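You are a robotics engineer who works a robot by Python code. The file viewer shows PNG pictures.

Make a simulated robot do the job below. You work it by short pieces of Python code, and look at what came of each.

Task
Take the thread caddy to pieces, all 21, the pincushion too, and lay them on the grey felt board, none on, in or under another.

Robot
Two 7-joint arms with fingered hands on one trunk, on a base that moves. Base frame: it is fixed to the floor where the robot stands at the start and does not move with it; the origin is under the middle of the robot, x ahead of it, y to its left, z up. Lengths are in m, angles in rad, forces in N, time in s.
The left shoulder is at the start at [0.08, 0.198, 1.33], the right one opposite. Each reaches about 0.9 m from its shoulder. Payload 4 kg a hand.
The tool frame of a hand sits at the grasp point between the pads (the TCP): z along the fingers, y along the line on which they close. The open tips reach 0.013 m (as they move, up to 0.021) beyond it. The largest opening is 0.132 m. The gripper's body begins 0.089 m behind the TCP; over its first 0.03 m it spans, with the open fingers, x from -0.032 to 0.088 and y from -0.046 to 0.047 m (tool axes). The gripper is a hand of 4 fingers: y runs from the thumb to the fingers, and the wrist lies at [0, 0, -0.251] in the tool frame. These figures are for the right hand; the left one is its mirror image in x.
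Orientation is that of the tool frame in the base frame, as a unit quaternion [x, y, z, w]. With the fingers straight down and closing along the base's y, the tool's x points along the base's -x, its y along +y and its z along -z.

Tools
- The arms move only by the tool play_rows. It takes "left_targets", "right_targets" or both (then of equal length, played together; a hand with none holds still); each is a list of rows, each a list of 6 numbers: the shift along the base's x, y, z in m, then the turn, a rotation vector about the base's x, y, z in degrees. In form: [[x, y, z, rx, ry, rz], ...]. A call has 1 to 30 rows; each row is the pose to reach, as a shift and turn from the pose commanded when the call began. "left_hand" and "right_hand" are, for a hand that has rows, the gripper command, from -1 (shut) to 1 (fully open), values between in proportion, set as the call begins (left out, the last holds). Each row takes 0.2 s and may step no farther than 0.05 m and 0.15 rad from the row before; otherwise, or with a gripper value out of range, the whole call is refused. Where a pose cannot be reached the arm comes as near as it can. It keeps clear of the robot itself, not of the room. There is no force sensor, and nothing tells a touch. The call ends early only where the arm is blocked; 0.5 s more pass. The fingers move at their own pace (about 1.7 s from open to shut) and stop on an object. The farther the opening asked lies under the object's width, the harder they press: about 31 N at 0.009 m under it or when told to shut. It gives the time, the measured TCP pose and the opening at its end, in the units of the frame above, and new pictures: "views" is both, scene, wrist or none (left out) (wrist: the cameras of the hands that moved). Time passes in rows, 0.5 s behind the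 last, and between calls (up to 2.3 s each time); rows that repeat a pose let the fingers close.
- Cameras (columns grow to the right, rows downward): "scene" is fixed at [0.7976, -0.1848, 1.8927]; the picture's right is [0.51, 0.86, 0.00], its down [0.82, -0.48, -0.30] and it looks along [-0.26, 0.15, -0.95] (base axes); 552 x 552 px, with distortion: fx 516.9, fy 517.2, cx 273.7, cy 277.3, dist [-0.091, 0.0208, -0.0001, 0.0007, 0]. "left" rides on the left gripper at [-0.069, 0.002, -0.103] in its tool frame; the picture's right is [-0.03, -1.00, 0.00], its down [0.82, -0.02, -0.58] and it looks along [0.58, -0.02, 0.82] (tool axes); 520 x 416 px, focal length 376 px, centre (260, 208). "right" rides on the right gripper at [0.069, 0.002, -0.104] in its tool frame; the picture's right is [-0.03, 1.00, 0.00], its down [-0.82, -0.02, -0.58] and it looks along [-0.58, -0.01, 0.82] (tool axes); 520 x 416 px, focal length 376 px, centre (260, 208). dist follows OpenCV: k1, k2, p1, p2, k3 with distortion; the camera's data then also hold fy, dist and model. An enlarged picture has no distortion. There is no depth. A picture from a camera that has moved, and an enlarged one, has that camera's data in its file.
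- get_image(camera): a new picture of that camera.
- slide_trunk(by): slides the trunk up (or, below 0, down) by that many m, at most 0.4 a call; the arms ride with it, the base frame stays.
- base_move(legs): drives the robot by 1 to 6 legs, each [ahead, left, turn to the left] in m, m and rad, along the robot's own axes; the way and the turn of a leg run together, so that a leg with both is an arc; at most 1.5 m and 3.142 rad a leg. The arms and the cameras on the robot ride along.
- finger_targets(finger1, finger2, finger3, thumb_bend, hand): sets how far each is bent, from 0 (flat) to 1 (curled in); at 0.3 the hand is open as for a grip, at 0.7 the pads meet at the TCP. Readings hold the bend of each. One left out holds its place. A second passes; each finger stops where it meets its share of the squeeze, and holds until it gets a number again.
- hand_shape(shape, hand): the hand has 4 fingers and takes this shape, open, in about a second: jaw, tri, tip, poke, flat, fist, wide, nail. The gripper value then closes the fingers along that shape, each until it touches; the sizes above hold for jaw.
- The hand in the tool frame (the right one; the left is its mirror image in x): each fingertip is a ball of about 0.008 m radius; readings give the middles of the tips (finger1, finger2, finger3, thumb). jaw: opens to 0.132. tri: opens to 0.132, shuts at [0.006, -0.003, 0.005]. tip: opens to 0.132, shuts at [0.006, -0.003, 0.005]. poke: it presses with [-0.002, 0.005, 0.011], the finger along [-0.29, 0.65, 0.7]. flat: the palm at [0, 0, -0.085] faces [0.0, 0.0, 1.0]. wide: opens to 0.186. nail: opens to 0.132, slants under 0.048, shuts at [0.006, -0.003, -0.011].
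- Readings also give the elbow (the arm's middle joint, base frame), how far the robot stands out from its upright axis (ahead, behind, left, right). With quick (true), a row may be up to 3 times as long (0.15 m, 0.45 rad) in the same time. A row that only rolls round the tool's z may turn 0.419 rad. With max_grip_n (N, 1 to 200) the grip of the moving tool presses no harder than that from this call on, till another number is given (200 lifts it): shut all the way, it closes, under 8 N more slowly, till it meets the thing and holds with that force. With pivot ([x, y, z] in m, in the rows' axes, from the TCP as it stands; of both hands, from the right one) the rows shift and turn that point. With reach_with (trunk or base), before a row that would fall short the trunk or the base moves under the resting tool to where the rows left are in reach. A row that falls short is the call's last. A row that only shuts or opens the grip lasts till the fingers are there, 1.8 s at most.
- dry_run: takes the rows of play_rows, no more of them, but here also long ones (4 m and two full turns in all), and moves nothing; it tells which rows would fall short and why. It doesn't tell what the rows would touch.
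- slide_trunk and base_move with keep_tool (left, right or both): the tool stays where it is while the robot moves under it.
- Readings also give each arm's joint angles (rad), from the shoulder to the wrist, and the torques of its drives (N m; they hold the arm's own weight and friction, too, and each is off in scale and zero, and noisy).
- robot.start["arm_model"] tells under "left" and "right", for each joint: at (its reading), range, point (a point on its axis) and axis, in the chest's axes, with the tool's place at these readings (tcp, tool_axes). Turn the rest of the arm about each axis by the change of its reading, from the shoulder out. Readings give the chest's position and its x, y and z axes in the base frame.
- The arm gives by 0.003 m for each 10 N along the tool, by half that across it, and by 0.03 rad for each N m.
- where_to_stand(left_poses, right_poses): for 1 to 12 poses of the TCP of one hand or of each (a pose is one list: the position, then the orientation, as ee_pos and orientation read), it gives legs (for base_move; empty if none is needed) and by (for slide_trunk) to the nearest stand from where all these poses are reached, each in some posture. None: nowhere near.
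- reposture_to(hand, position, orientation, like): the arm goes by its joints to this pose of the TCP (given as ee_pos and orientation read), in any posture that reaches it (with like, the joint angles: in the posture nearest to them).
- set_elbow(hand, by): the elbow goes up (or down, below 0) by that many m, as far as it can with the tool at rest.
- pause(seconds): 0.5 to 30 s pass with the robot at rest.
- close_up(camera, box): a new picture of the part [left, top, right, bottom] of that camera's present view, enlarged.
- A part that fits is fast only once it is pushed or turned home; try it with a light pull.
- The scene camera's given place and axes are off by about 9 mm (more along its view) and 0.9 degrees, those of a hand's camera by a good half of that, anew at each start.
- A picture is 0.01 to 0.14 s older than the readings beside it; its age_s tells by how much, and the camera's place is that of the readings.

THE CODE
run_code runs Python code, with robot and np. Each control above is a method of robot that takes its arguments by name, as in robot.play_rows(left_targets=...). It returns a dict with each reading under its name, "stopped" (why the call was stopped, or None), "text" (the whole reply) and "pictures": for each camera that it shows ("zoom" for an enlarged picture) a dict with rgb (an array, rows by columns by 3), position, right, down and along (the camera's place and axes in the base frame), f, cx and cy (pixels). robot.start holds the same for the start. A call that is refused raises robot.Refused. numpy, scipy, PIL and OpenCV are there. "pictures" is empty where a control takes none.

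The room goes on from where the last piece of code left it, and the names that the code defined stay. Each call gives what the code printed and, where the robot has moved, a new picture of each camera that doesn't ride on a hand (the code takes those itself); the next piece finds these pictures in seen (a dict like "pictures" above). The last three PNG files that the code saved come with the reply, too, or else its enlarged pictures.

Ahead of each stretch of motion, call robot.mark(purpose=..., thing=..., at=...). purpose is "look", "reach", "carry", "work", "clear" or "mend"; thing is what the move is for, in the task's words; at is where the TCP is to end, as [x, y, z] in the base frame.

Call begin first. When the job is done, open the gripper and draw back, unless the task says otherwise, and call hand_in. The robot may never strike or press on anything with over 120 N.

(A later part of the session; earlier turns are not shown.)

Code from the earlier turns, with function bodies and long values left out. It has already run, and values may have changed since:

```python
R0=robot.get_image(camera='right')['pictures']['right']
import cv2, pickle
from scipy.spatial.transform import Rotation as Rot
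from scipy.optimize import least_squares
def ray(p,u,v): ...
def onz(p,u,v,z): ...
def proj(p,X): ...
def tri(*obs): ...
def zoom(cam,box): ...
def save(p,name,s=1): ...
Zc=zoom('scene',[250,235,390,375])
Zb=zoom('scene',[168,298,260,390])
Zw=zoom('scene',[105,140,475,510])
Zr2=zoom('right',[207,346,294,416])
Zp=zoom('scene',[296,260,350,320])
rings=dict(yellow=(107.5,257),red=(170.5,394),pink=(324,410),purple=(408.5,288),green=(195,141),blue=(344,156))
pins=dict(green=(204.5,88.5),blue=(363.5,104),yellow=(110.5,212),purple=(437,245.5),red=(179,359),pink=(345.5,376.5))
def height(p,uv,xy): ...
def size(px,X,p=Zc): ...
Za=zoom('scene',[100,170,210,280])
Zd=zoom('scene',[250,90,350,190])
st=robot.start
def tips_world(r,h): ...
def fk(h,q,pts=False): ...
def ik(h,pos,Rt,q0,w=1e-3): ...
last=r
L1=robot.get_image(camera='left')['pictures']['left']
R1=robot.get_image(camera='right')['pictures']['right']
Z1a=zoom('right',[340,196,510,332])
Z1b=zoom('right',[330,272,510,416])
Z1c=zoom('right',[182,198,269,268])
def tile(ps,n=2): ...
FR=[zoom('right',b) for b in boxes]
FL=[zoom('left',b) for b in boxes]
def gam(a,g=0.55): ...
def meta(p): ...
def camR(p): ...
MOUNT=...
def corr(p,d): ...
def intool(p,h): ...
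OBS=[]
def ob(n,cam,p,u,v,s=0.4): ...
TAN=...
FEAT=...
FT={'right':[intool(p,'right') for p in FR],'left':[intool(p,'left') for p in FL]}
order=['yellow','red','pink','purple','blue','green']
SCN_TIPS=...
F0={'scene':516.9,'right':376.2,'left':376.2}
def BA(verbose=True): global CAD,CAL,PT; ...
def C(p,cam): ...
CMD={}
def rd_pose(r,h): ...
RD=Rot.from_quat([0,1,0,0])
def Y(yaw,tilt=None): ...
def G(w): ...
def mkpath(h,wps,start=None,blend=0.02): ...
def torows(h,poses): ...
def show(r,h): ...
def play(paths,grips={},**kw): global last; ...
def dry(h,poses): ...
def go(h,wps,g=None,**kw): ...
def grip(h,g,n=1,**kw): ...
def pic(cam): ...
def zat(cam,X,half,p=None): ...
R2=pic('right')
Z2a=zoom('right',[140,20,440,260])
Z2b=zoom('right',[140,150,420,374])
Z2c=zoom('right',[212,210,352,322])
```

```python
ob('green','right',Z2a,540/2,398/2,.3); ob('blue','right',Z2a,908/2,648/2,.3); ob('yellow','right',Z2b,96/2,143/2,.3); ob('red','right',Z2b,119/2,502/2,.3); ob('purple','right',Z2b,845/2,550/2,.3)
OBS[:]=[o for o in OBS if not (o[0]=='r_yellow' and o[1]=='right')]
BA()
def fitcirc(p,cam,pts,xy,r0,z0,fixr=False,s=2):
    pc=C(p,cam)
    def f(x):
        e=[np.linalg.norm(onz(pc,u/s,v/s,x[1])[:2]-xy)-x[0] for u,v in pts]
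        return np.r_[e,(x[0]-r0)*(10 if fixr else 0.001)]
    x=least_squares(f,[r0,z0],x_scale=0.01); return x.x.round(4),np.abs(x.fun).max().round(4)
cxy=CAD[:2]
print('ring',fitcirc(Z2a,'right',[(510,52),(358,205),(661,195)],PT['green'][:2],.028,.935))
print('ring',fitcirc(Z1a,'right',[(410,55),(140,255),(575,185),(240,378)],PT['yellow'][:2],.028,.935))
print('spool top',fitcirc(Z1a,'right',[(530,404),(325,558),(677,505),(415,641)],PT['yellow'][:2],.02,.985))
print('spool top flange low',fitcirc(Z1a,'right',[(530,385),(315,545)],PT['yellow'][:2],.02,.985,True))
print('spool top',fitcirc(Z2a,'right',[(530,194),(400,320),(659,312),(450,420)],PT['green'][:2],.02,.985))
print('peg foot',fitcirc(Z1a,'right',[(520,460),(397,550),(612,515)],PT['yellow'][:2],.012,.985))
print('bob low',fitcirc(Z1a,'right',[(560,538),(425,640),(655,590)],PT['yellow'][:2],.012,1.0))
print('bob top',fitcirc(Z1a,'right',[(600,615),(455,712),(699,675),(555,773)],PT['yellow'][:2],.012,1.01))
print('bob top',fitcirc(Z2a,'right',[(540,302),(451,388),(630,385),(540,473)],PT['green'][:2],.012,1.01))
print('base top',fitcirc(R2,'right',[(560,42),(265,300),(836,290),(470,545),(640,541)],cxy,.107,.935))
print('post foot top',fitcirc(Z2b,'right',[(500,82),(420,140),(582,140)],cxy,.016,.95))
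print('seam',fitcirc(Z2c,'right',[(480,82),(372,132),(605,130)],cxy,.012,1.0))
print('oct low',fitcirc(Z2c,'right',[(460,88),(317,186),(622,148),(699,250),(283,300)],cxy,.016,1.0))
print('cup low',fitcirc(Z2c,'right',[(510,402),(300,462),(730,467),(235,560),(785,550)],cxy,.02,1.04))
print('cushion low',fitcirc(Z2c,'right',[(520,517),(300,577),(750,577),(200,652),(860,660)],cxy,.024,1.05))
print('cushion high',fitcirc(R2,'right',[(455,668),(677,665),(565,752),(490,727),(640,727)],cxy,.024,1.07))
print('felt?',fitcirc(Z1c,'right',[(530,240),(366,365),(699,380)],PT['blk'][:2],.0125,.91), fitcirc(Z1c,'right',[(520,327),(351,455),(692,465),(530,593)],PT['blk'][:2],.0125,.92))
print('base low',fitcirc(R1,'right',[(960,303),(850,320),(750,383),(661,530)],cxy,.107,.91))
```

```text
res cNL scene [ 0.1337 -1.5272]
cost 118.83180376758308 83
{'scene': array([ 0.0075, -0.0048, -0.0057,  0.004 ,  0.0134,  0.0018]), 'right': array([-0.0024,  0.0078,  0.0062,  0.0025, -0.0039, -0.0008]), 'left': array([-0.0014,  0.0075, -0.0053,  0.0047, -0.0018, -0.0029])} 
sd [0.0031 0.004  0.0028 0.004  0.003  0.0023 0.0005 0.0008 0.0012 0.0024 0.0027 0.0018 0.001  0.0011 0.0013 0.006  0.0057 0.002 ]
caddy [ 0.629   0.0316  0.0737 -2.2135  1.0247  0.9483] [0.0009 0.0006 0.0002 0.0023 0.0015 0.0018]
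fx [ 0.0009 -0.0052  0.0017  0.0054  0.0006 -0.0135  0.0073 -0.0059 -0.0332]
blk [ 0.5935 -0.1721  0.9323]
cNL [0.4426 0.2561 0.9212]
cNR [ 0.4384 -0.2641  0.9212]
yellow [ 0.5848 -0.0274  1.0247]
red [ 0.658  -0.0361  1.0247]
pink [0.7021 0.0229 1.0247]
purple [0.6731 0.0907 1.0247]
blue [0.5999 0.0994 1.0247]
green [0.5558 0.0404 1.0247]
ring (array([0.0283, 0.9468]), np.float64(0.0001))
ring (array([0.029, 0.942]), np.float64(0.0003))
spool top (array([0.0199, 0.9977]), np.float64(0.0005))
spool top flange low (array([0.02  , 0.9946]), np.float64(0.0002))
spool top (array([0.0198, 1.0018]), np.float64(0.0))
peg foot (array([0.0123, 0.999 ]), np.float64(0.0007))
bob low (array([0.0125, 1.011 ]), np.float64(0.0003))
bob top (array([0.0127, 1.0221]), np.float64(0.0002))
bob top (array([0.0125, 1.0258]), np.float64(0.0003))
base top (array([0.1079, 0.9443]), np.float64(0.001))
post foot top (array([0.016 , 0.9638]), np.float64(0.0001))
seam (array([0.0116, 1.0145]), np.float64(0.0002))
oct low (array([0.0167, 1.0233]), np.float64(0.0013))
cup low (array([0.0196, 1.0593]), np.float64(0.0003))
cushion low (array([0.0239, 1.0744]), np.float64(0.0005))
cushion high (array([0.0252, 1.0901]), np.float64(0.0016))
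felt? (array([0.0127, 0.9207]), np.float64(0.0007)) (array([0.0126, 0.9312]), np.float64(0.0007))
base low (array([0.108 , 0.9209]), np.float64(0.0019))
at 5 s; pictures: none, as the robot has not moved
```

```python
VSIG={}
def BA(verbose=True,loss='linear'):
    global CAL,PT,CAD,VV
    free=sorted({o[0] for o in OBS if o[0] not in order and not o[0].startswith('r_')})
    views=sorted({(o[1],)+tuple(np.round(o[2]['position'],4)) for o in OBS if o[1]!='scene'})
    def unpack(x):
        cal=dict(scene=x[0:6],right=x[6:12],left=x[12:18]); cad=x[18:24]; fx=x[24:33]
        pt={n:x[33+3*i:36+3*i] for i,n in enumerate(free)}
        for i,k in enumerate(order):
            a=cad[3]+i*np.pi/3; xy=cad[:2]+cad[2]*np.array([np.cos(a),np.sin(a)])
            pt[k]=np.r_[xy,cad[4]]; pt['r_'+k]=np.r_[xy,cad[5]]
        vv={v:x[33+3*len(free)+6*i:39+3*len(free)+6*i] for i,v in enumerate(views)}
        return cal,cad,fx,pt,vv
    def f(x,det=False):
        cal,cad,fx,pt,vv=unpack(x); e=[]; marks=[]
        for n,cam,p,uv,s in OBS:
            d=cal[cam]+(vv[(cam,)+tuple(np.round(p['position'],4))] if cam!='scene' else 0)
            r=(proj(corr(p,d),pt[n])-uv)*F0[cam]/p['f']; e+=list(r/s)
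            if det and np.abs(r/s).max()>2: print('  res',n,cam,r)
        marks.append(len(e))
        for h,i,xy,u,v in TAN:
            p=corr(FT[h][i],cal[h]); X=np.array([xy[0],xy[1]+np.sign(xy[1])*fx[1],0.005+fx[2]]); q=(X-p['position'])@camR(p)
            a=(u-p['cx'])/p['f']; e.append(((q[0]-a*q[2])*np.sign(a)/np.hypot(1,a)-fx[0])/0.0004)
            if v is not None:
                a=(v-p['cy'])/p['f']; e.append(((q[1]-a*q[2])/np.hypot(1,a)-fx[0])/0.0005)
        marks.append(len(e))
        for h,i,xy,j,uv in FEAT:
            p=corr(FT[h][i],cal[h]); o=fx[3+3*j:6+3*j]
            X=np.array([xy[0]+o[0]*(1 if h=='right' else -1),xy[1]+np.sign(xy[1])*o[1],0.005+o[2]])
            e+=list((proj(p,X)-uv)/5)
        marks.append(len(e))
        for p,X,uv in SCN_TIPS: e+=list((proj(corr(p,cal['scene']),X)-uv)/4)
        marks.append(len(e))
        e+=list(cal['scene']/[.007,.007,.012,.012,.012,.012])
        for h in ('right','left'): e+=list(cal[h]/[.004,.004,.006,.007,.007,.007])
        e+=[(fx[0]-0.0085)/0.0005,fx[1]/0.0005,fx[2]/0.001,(fx[3]-.007)/.003,(fx[4]-.003)/.01,fx[5]/.01,(fx[6]-.009)/.002,fx[7]/.01,(fx[8]+.016)/.01]
        e+=[(pt['cNR'][2]-pt['cNL'][2])/0.0002]
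        marks.append(len(e))
        for k,v in vv.items(): e+=list(v/np.array([.0008,.0008,.0008,.001,.001,.001])/VSIG.get(k,1))
        e=np.array(e)
        if det: print('groups',[(round(float((g**2).sum()),1),len(g)) for g in np.split(e,marks)])
        return e
    x0=np.r_[np.zeros(18),0.625,0.03,0.073,-2.2,1.02,0.94,0.0085,0,0,.007,.003,0,.009,0,-.016]
    for n in free:
        os=[(o[2],*o[3]) for o in OBS if o[0]==n]; x0=np.r_[x0,tri(*os)[0]]
    x0=np.r_[x0,np.zeros(6*len(views))]
    s=least_squares(f,x0,x_scale=0.01,loss=loss,f_scale=2.0)
    CAL,CAD,fx,PT,VV=unpack(s.x); sd=np.sqrt(np.diag(np.linalg.inv(s.jac.T@s.jac)))
    if verbose:
        f(s.x,True); print('cost',2*s.cost,len(s.fun)-len(s.x)); print(CAL,'\nsd',sd[:18]); print('caddy',CAD,sd[18:24]); print('fx',fx)
        for n in free+order: print(n,PT[n])
        for k,v in VV.items(): print(k[0],np.array(k[1:]),v)
BA()
print(last['text'])
```

```text
groups [(8.1, 56), (7.9, 15), (14.8, 16), (5.2, 10), (9.8, 28), (3.5, 24)]
cost 49.33359541751586 83
{'scene': array([ 0.006 , -0.0042,  0.0008,  0.0041,  0.0138,  0.0058]), 'right': array([-0.0016, -0.0004,  0.0122,  0.0022, -0.0069,  0.0008]), 'left': array([-0.0012, -0.0011,  0.0011,  0.0015, -0.0009, -0.0023])} 
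sd [0.0029 0.0036 0.0027 0.0036 0.0029 0.0022 0.0004 0.0007 0.001  0.0023 0.0026 0.0017 0.0009 0.001  0.001  0.0054 0.0055 0.0018]
caddy [ 0.6266  0.0321  0.074  -2.2168  1.0147  0.938 ] [0.0008 0.0007 0.0003 0.0023 0.0013 0.0018]
fx [ 0.0086 -0.0001 -0.0005  0.0085  0.0006 -0.0036  0.0087 -0.0044 -0.0214]
blk [ 0.5903 -0.1723  0.9227]
cNL [0.4442 0.2557 0.9123]
cNR [ 0.4345 -0.2637  0.9123]
yellow [ 0.5821 -0.027   1.0147]
red [ 0.6555 -0.0361  1.0147]
pink [0.7001 0.023  1.0147]
purple [0.6712 0.0911 1.0147]
blue [0.5977 0.1002 1.0147]
green [0.5532 0.0411 1.0147]
left [0.5075 0.1968 1.1892] [ 0.0002  0.0002  0.0001 -0.0001  0.0001  0.    ]
right [ 0.2852 -0.1529  1.0911] [-0.0002  0.0001  0.0001  0.     -0.0001  0.    ]
right [ 0.3752 -0.1338  1.1885] [ 0.0005  0.0007 -0.0003 -0.0002  0.0001  0.0004]
right [0.4705 0.0285 1.1938] [ 0.0003 -0.001  -0.0001  0.0003  0.0001  0.0001]
t: 5.3
left_ee_pos: [0.4324, 0.194, 1.0879]
left_orientation: [0.0, 1.0, -0.001, -0.001]
left_width: 0.1318
left_shape: jaw
left_bend: [0.3, 0.3, 0.3, 0.3]
left_fingertips: [[-0.0178, 0.0739, 0.0054], [0.0187, 0.074, 0.0055], [0.0173, -0.0743, 0.005], [-0.0186, -0.0749, 0.0045]]
left_joint angles: [-0.089, -1.051, 1.663, 1.438, 1.887, 2.819, -2.737]
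left_joint torques: [0.23, 3.14, 10.81, 5.54, 0.05, 0.02, 0.03]
left_elbow: [0.1436, 0.2185, 1.229]
right_ee_pos: [0.5407, 0.0282, 1.0895]
right_orientation: [0.0, 1.0, -0.001, 0.003]
right_width: 0.0974
right_shape: jaw
right_bend: [0.4, 0.4, 0.4, 0.41]
right_fingertips: [[0.018, 0.0582, 0.0051], [-0.0181, 0.0579, 0.0052], [-0.018, -0.0583, 0.005], [0.018, -0.0582, 0.0045]]
right_joint angles: [-0.501, -0.19, 1.37, 0.866, 1.913, 2.786, 0.846]
right_joint torques: [0.11, 12.28, 11.71, 5.71, 0.16, -0.09, -0.04]
right_elbow: [0.285, -0.1123, 1.2339]
right joints allow a turn about the tool's z of: [2.094, -4.014]
trunk travel left (down, up): [-0.837, 0.003]
robot x, y, heading: [0.0839, 0.0192, 0.0]
stands out: [0.515, 0.275, 0.275, 0.289]
chest position: [0.0868, 0.0205, 1.4288]
chest axes: [[1.0, 0.0, -0.0013], [0.0, 1.0, -0.0006], [0.0013, 0.0006, 1.0]]
at 5 s; pictures: none, as the robot has not moved
```

```python
cxy=CAD[:2]
print('ring',fitcirc(Z2a,'right',[(510,52),(358,205),(661,195)],PT['green'][:2],.028,.935))
print('ring',fitcirc(Z1a,'right',[(410,55),(140,255),(575,185),(240,378)],PT['yellow'][:2],.028,.935))
print('spool top',fitcirc(Z1a,'right',[(530,404),(325,558),(677,505),(415,641)],PT['yellow'][:2],.02,.985))
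print('spool top',fitcirc(Z2a,'right',[(530,194),(400,320),(659,312),(450,420)],PT['green'][:2],.02,.985))
print('peg foot',fitcirc(Z1a,'right',[(520,460),(397,550),(612,515)],PT['yellow'][:2],.012,.985))
print('bob low',fitcirc(Z1a,'right',[(560,538),(425,640),(655,590)],PT['yellow'][:2],.012,1.0))
print('bob top',fitcirc(Z1a,'right',[(600,615),(455,712),(699,675),(555,773)],PT['yellow'][:2],.012,1.01))
print('bob top',fitcirc(Z2a,'right',[(540,302),(451,388),(630,385),(540,473)],PT['green'][:2],.012,1.01))
print('base top',fitcirc(R2,'right',[(560,42),(265,300),(836,290),(470,545),(640,541)],cxy,.107,.935))
print('post foot top',fitcirc(Z2b,'right',[(500,82),(420,140),(582,140)],cxy,.016,.95))
print('seam',fitcirc(Z2c,'right',[(480,82),(372,132),(605,130)],cxy,.012,1.0))
print('oct low',fitcirc(Z2c,'right',[(460,88),(317,186),(622,148),(699,250),(283,300)],cxy,.016,1.0))
print('cup low',fitcirc(Z2c,'right',[(510,402),(300,462),(730,467),(235,560),(785,550)],cxy,.02,1.04))
print('cushion low',fitcirc(Z2c,'right',[(520,517),(300,577),(750,577),(200,652),(860,660)],cxy,.024,1.05))
print('cushion high',fitcirc(R2,'right',[(455,668),(677,665),(490,727),(640,727)],cxy,.024,1.07), height(C(R2,'right'),(565/2,752/2),cxy+[0.012,0]))
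print('felt?',fitcirc(Z1c,'right',[(530,240),(366,365),(699,380)],PT['blk'][:2],.0125,.91), fitcirc(Z1c,'right',[(520,327),(351,455),(692,465),(530,593)],PT['blk'][:2],.0125,.92))
print('base low',fitcirc(R1,'right',[(960,303),(850,320),(750,383),(661,530)],cxy,.107,.91))
def overlay(p,cam,circs,s=2):
    im=cv2.resize(p['rgb'],None,fx=s,fy=s,interpolation=cv2.INTER_CUBIC); pc=C(p,cam); a=np.linspace(0,2*np.pi,60)
    for x,y,z,r in circs:
        uv=proj(pc,np.c_[x+r*np.cos(a),y+r*np.sin(a),z+0*a])*s-0.5
        cv2.polylines(im,[np.round(uv*16).astype(np.int32)],True,(0,255,255),1,cv2.LINE_AA,4)
    return im
Z2d=zoom('right',[175,210,390,382])
save(overlay(Z2d,'right',[(*cxy,1.049,.0196),(*cxy,1.064,.024),(*cxy,1.078,.025),(*cxy,1.088,.015)]),'a.png')
save(overlay(Zp,'scene',[(*cxy,1.049,.0196),(*cxy,1.064,.024),(*cxy,1.078,.025),(*cxy,1.014,.0167)]),'b.png')
```

```text
ring (array([0.0285, 0.9349]), np.float64(0.0005))
ring (array([0.0291, 0.9319]), np.float64(0.0001))
spool top (array([0.0199, 0.9876]), np.float64(0.0003))
spool top (array([0.0199, 0.9909]), np.float64(0.0003))
peg foot (array([0.0122, 0.9888]), np.float64(0.0004))
bob low (array([0.0125, 1.0009]), np.float64(0.0001))
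bob top (array([0.0128, 1.0121]), np.float64(0.0001))
bob top (array([0.0126, 1.015 ]), np.float64(0.0005))
base top (array([0.1084, 0.9334]), np.float64(0.001))
post foot top (array([0.0161, 0.9528]), np.float64(0.0004))
seam (array([0.0115, 1.0037]), np.float64(0.0))
oct low (array([0.0168, 1.0128]), np.float64(0.0013))
cup low (array([0.0197, 1.0489]), np.float64(0.0003))
cushion low (array([0.024, 1.064]), np.float64(0.0004))
cushion high (array([0.0255, 1.0788]), np.float64(0.0002)) [0.6386 0.0314 1.0886]
felt? (array([0.0127, 0.911 ]), np.float64(0.0007)) (array([0.0126, 0.9215]), np.float64(0.0007))
base low (array([0.1085, 0.911 ]), np.float64(0.0019))
at 5 s; pictures: a.png, b.png
```

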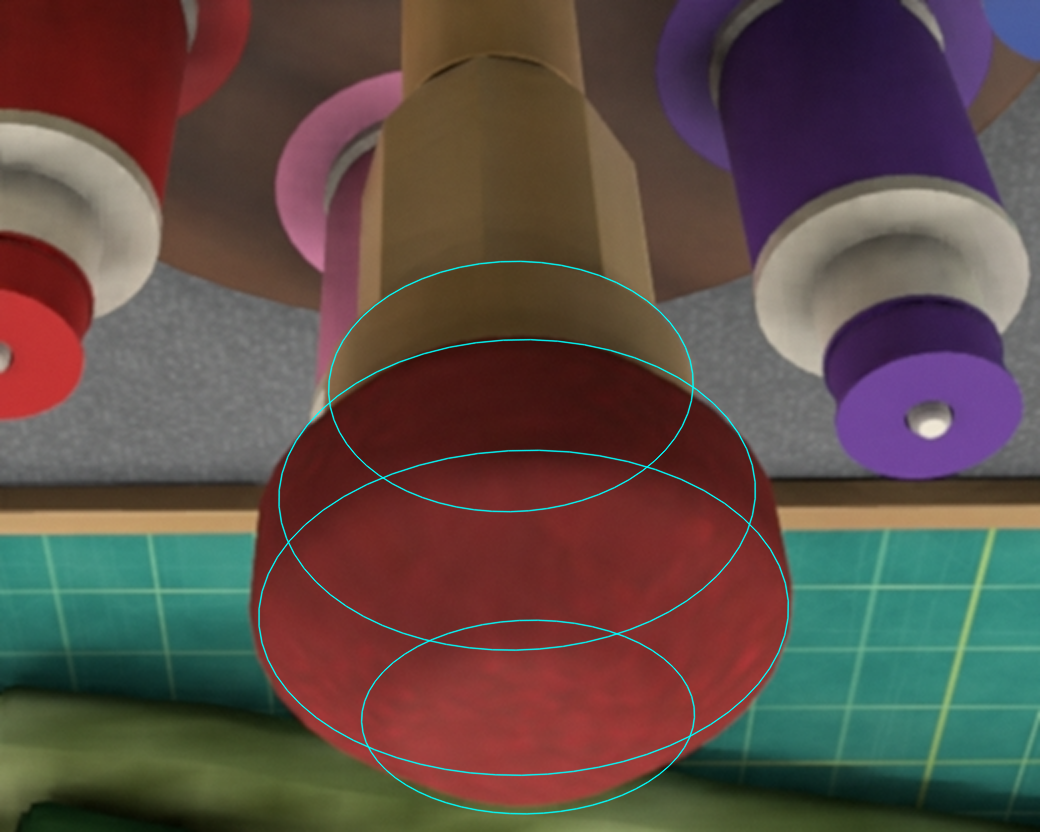

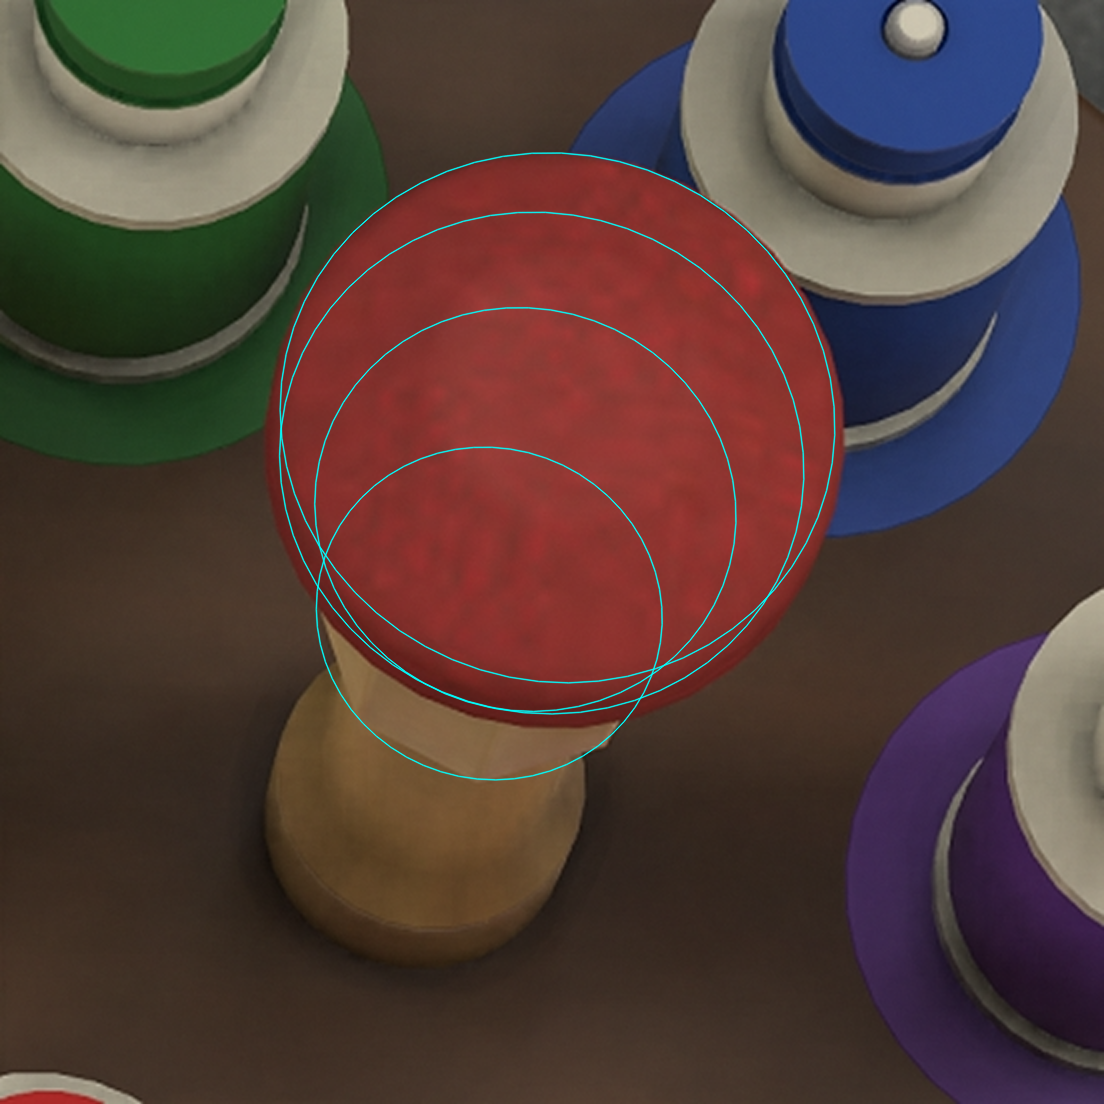

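```python
def campose(h,p=None):
    p=p or pic(h); R=camR(p)@np.linalg.inv(camR(dict(right=MOUNT[h][1][:,0],down=MOUNT[h][1][:,1],along=MOUNT[h][1][:,2])))
    return np.array(p['position'])-R@MOUNT[h][0],Rot.from_matrix(R)
def meas(h,r=None):
    p1,R1_=rd_pose(r or last,h); p2,R2_=campose(h)
    return (p1+p2)/2,Rot.from_rotvec(0.5*(R2_*R1_.inv()).as_rotvec())*R1_
def resync(h,a=0.6):
    p,R=meas(h); d=p-CMD[h][0]; w=(R*CMD[h][1].inv()).as_rotvec()
    CMD[h]=[CMD[h][0]+a*d,Rot.from_rotvec(a*w)*CMD[h][1]]; print('   resync',h,d.round(4),np.degrees(w).round(2))
resync('right',1); resync('left',1)
ZF=0.911
robot.mark(purpose='reach',thing='pincushion',at=[cxy[0],cxy[1],1.073])
go('right',[([*cxy,1.073],Y(0),0.03)],g=G(0.085))
resync('right',0.5)
R3=pic('right'); save(R3,'a.png',2)
print(last['right_fingertips'])
```

```text
resync right [-0.0046 -0.0006  0.002 ] [-0.05 -0.36 -0.01]
   resync left [-0.0051  0.0004  0.0021] [-0.09 -0.12  0.05]
right t 6.9 pos [0.6261 0.0324 1.0726] err [-0.0005  0.0003 -0.0004] rot err [ 0.11 -0.    0.11] w 0.082 stopped None chest z 1.4288
   q [-0.426, 0.244, 0.944, 0.789, 2.08, 2.601, 0.932] tau [0.5, 16.52, 11.82, 6.56, 0.12, -0.02, -0.05]
   resync right [-0.0012  0.0004 -0.    ] [ 0.26 -0.05  0.15]
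[[0.0176, 0.0508, 0.0047], [-0.0181, 0.0504, 0.0051], [-0.0178, -0.0505, 0.0044], [0.0177, -0.0501, 0.0062]]
at 7 s; pictures: scene, a.png
```

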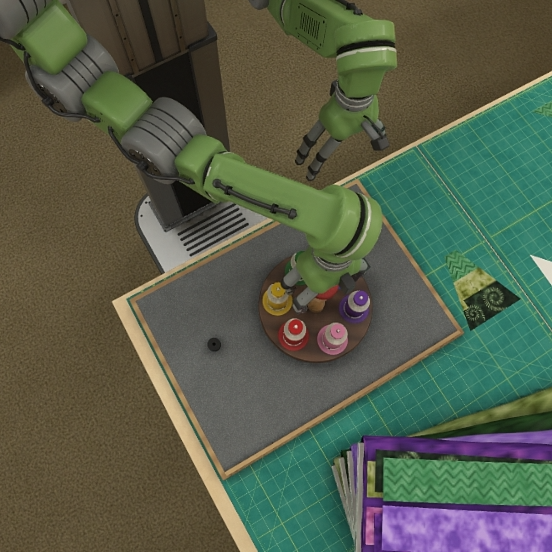

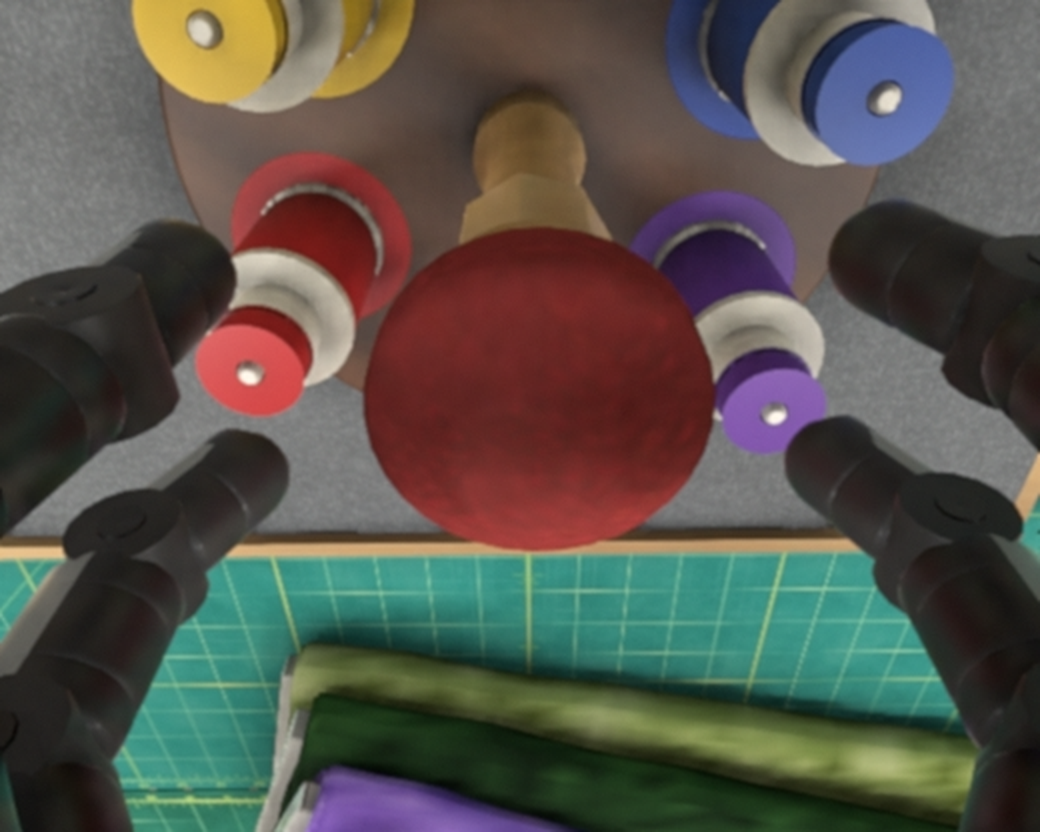

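```python
ob('yellow','right',R3,200/2,28/2,.6); ob('blue','right',R3,888/2,99/2,.6); ob('red','right',R3,248/2,376/2,.6); ob('purple','right',R3,776/2,416/2,.6)
BA()
S_before=zoom('scene',[250,235,390,375])
r=grip('right',-1,1,max_grip_n=22); print(r['right_fingertips'],r['right_bend'])
robot.mark(purpose='work',thing='pincushion',at=[cxy[0],cxy[1],1.085])
p=CMD['right'][0]
r=go('right',[(p+[0,0,0.010],None,0.004)]); print(r['right_fingertips'])
R4=pic('right'); save(R4,'a.png',2)
S_after=zoom('scene',[250,235,390,375]); save(tile([S_before,S_after]),'b.png',1.3)
```

```text
groups [(9.5, 64), (7.9, 15), (14.4, 16), (5.2, 10), (9.8, 28), (5.4, 30)]
cost 52.14918872936266 91
{'scene': array([ 0.0065, -0.0049,  0.0007,  0.0036,  0.0136,  0.0049]), 'right': array([-0.0017, -0.0005,  0.0123,  0.002 , -0.0061,  0.0003]), 'left': array([-0.0012, -0.0012,  0.0011,  0.0011, -0.0011, -0.0023])} 
sd [0.0028 0.0035 0.0024 0.0035 0.0028 0.002  0.0004 0.0007 0.0009 0.0021 0.0024 0.0016 0.0009 0.001  0.001  0.0054 0.0055 0.0018]
caddy [ 0.6265  0.0324  0.074  -2.2157  1.0148  0.9379] [0.0007 0.0005 0.0002 0.002  0.0013 0.0017]
fx [ 0.0086 -0.0001 -0.0005  0.0084  0.0006 -0.0035  0.0087 -0.0044 -0.0214]
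blk [ 0.5904 -0.172   0.9226]
cNL [0.4441 0.2557 0.9122]
cNR [ 0.4346 -0.2636  0.9122]
yellow [ 0.582  -0.0267  1.0148]
red [ 0.6555 -0.0357  1.0148]
pink [0.7    0.0235 1.0148]
purple [0.671  0.0916 1.0148]
blue [0.5975 0.1005 1.0148]
green [0.553  0.0414 1.0148]
left [0.5075 0.1968 1.1892] [ 0.0002  0.0002  0.0001 -0.0001  0.0001  0.    ]
right [ 0.2852 -0.1529  1.0911] [-0.0002  0.0001  0.0001  0.     -0.0001  0.    ]
right [ 0.3752 -0.1338  1.1885] [ 0.0006  0.0007 -0.0005 -0.0002  0.0002  0.0003]
right [0.4705 0.0285 1.1938] [ 0.0006 -0.001  -0.0003  0.0003  0.0002 -0.    ]
right [0.5555 0.0336 1.1769] [-0.0006  0.0001  0.0005 -0.     -0.0002  0.0001]
right t 9.5 pos [0.6252 0.0315 1.0728] err [-0.0008 -0.0008 -0.0002] rot err [-0.01  0.03 -0.07] w 0.035 stopped None chest z 1.4295
   q [-0.426, 0.243, 0.942, 0.792, 2.082, 2.599, 0.935] tau [1.03, 18.42, 13.74, 7.04, -0.12, -0.48, 0.0]
[[0.0184, 0.0232, 0.0035], [-0.018, 0.0261, 0.0044], [-0.0183, -0.0254, 0.0045], [0.0191, -0.023, 0.0039]] [0.61, 0.59, 0.59, 0.6]
right t 11.3 pos [0.6255 0.031  1.0819] err [-0.0005 -0.0013 -0.0011] rot err [-0.01  0.26 -0.07] w 0.0246 stopped None chest z 1.4296
   q [-0.426, 0.248, 0.979, 0.761, 2.053, 2.634, 0.906] tau [0.85, 16.38, 12.2, 6.26, 0.06, 0.02, -0.05]
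[[0.0183, 0.0145, 0.0025], [-0.0179, 0.0131, 0.002], [-0.0189, -0.0127, 0.0022], [0.0187, -0.0136, 0.0024]]
at 11 s; pictures: scene, a.png, b.png
```

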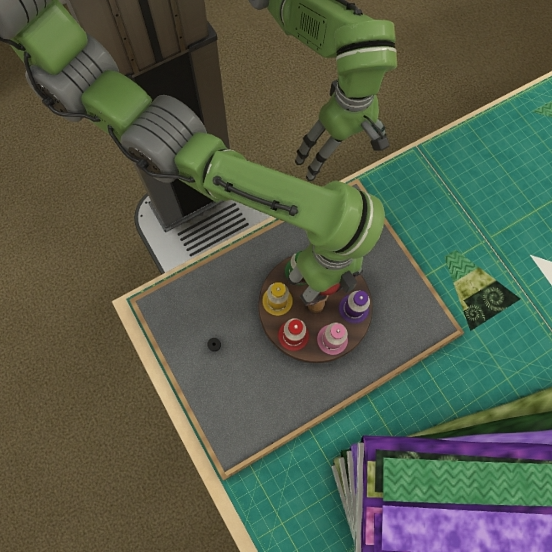

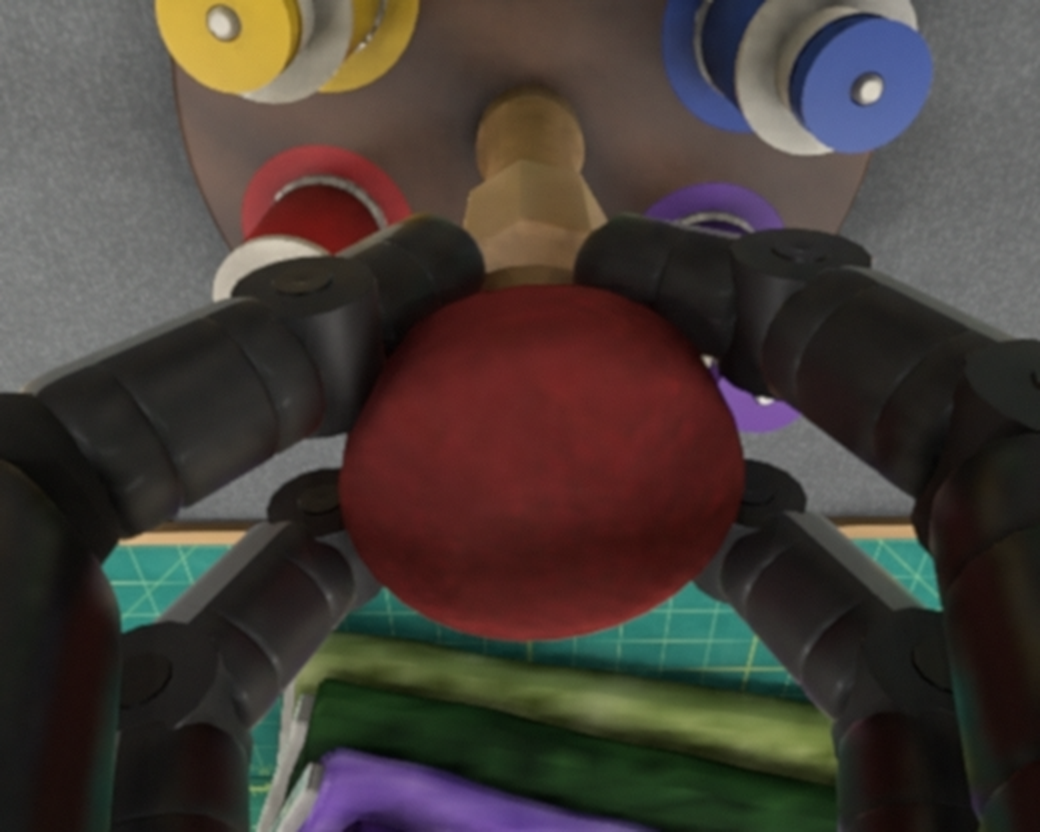

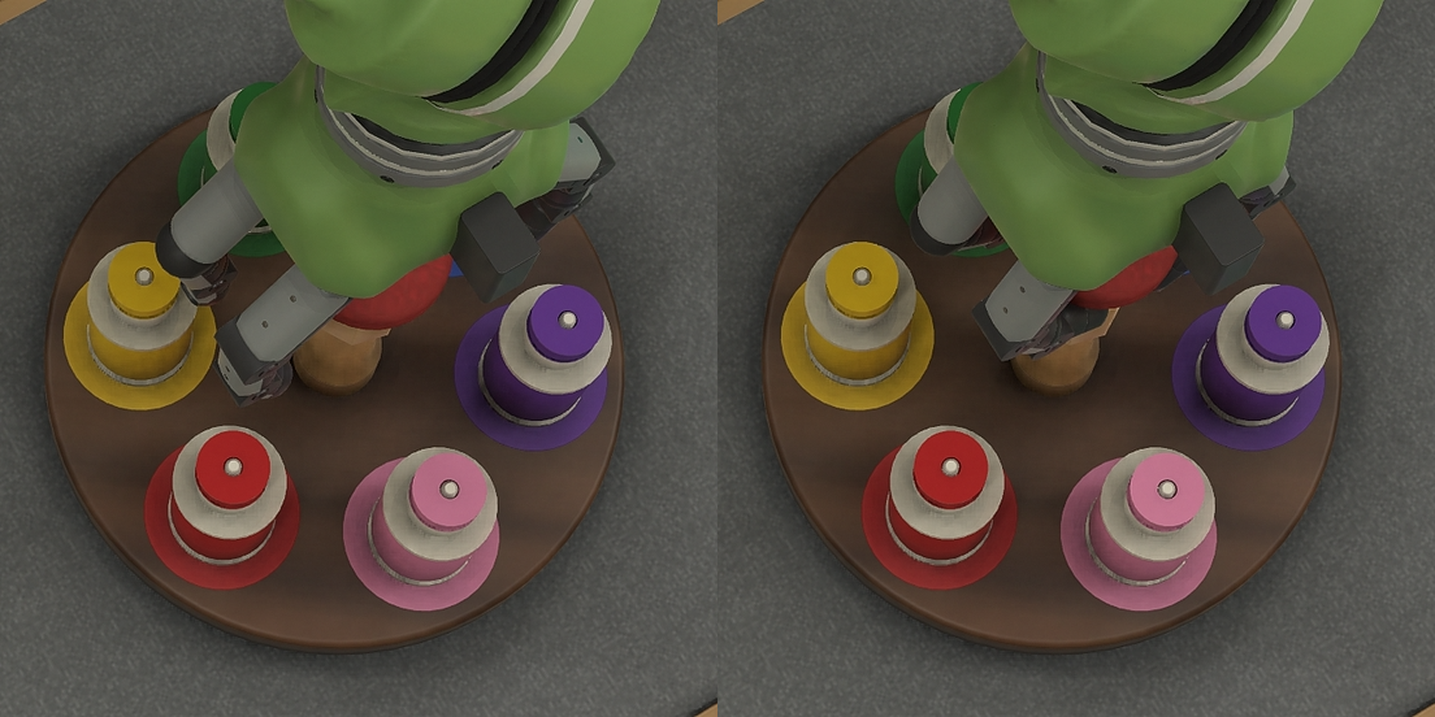

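```python
print(fitcirc(R3,'right',[(365,400),(714,400),(430,508),(650,508)],cxy,.0255,1.078,True))
print(fitcirc(R4,'right',[(342,480),(745,480),(420,600),(660,600)],cxy,.0255,1.09,True))
Z4=zoom('right',[205,60,325,156]); save(gam(Z4['rgb'],.7),'a.png',2)
Z4s=zoom('scene',[290,265,345,320]); save(gam(Z4s['rgb'],.7),'b.png',1.6)
print(last['text'])
```

```text
(array([0.0255, 1.0754]), np.float64(0.0011))
(array([0.0255, 1.1028]), np.float64(0.0013))
t: 11.3
left_ee_pos: [0.4326, 0.1939, 1.0877]
left_orientation: [0.0, 1.0, -0.001, -0.002]
left_width: 0.1318
left_shape: jaw
left_bend: [0.3, 0.3, 0.3, 0.3]
left_fingertips: [[-0.0178, 0.0739, 0.0054], [0.0187, 0.074, 0.0055], [0.0173, -0.0743, 0.005], [-0.0186, -0.0749, 0.0045]]
left_joint angles: [-0.089, -1.052, 1.663, 1.438, 1.887, 2.819, -2.737]
left_joint torques: [0.1, 3.31, 10.53, 5.5, 0.02, -0.01, 0.04]
left_elbow: [0.1436, 0.2185, 1.229]
right_ee_pos: [0.6255, 0.031, 1.0819]
right_orientation: [0.0, 1.0, 0.001, -0.002]
right_width: 0.0246
right_shape: jaw
right_bend: [0.68, 0.68, 0.68, 0.63]
right_fingertips: [[0.0183, 0.0145, 0.0025], [-0.0179, 0.0131, 0.002], [-0.0189, -0.0127, 0.0022], [0.0187, -0.0136, 0.0024]]
right_joint angles: [-0.426, 0.248, 0.979, 0.761, 2.053, 2.634, 0.906]
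right_joint torques: [0.85, 16.38, 12.2, 6.26, 0.06, 0.02, -0.05]
right_elbow: [0.3573, -0.09, 1.2434]
right joints allow a turn about the tool's z of: [2.269, -4.189]
trunk travel left (down, up): [-0.839, 0.001]
robot x, y, heading: [0.0839, 0.0192, 0.0]
stands out: [0.602, 0.275, 0.275, 0.287]
chest position: [0.0868, 0.0212, 1.4296]
chest axes: [[1.0, 0.0, -0.0017], [0.0, 1.0, -0.0006], [0.0017, 0.0006, 1.0]]
at 11 s; pictures: a.png, b.png
```

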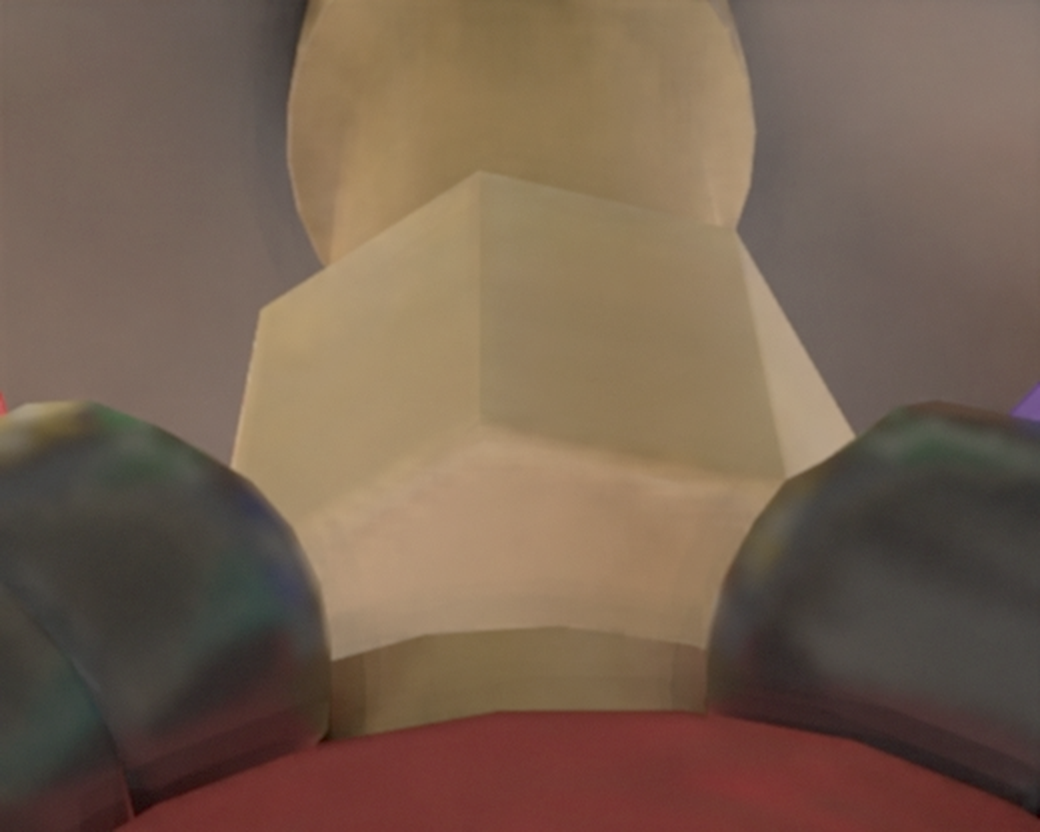

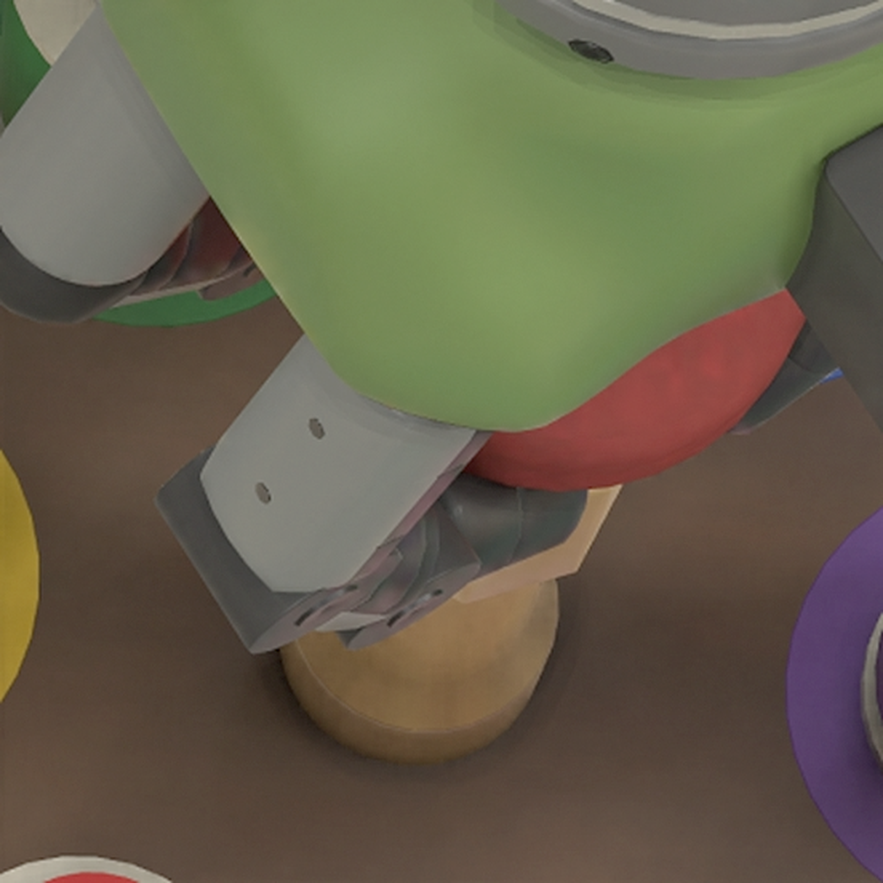

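```python
hc=meas('right')[0][:2]; print(hc)
print('cup low',fitcirc(Z4,'right',[(560,627),(425,633),(340,657),(700,648)],hc,.0197,1.08,True))
print('cush low',fitcirc(Z4,'right',[(560,712),(330,742),(850,741)],hc,.024,1.09,True))
print('oct low',fitcirc(Z4,'right',[(480,172),(262,310),(738,232)],cxy,.017,1.01))
print('oct top',fitcirc(Z4,'right',[(482,425),(786,482)],cxy,.017,1.04,True))
for uv in [(480,172),(262,310),(738,232)]:
    X=onz(C(Z4,'right'),uv[0]/2,uv[1]/2,1.013); print(X,np.degrees(np.arctan2(X[1]-cxy[1],X[0]-cxy[0])))
Z4b=zoom('right',[130,90,410,330]); save(overlay(dict(Z4b,rgb=gam(Z4b['rgb'],.6)),'right',[(*hc,1.076,.0197),(*hc,1.091,.024),(*hc,1.103,.0255)]),'a.png')
```

```text
[0.6245 0.0317]
cup low (array([0.0197, 1.0768]), np.float64(0.0001))
cush low (array([0.024 , 1.0922]), np.float64(0.0006))
oct low (array([0.0168, 1.0081]), np.float64(0.0007))
oct top (array([0.017, 1.044]), np.float64(0.0007))
[0.6087 0.0305 1.013 ] -175.08528580740045
[0.6153 0.0193 1.013 ] -131.62612050710587
[0.612  0.0433 1.013 ] 142.39469521535136
at 11 s; pictures: a.png
```

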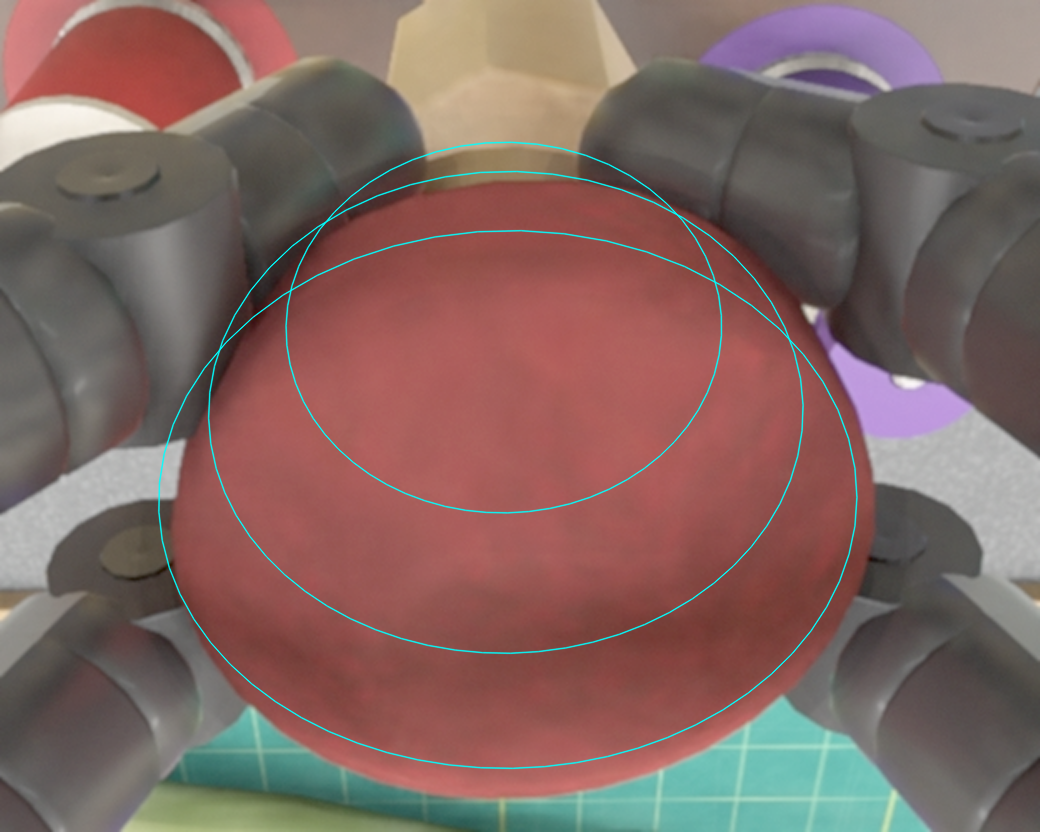

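```python
robot.mark(purpose='carry',thing='pincushion',at=[0.70,-0.215,0.925])
p=CMD['right'][0]
r=go('right',[(p+[0,0,0.032],None,0.015),([0.655,-0.06,1.11],None,0.035),([0.70,-0.215,0.985],None,0.04)]); print(r['right_fingertips'])
R5=pic('right'); save(R5,'a.png',2)
Z5=zoom('scene',[280,255,360,335]); save(Z5,'b.png',1.6)
Z5b=zat('scene',[0.70,-0.215,0.99],50); save(gam(Z5b['rgb'],.7),'c.png',1.6)
```

```text
right t 14.7 pos [ 0.7023 -0.2156  0.9848] err [ 0.0023 -0.0006 -0.0002] rot err [-0.01  0.26 -0.07] w 0.0244 stopped None chest z 1.4337
   q [0.072, 0.391, 0.691, 0.63, 2.414, 2.122, 0.77] tau [0.6, 17.43, 12.62, 6.08, -0.05, 0.06, -0.14]
[[0.0179, 0.0124, 0.0021], [-0.0179, 0.0131, 0.002], [-0.0181, -0.0133, 0.0027], [0.0187, -0.0136, 0.0024]]
at 15 s; pictures: scene, a.png, b.png, c.png
```

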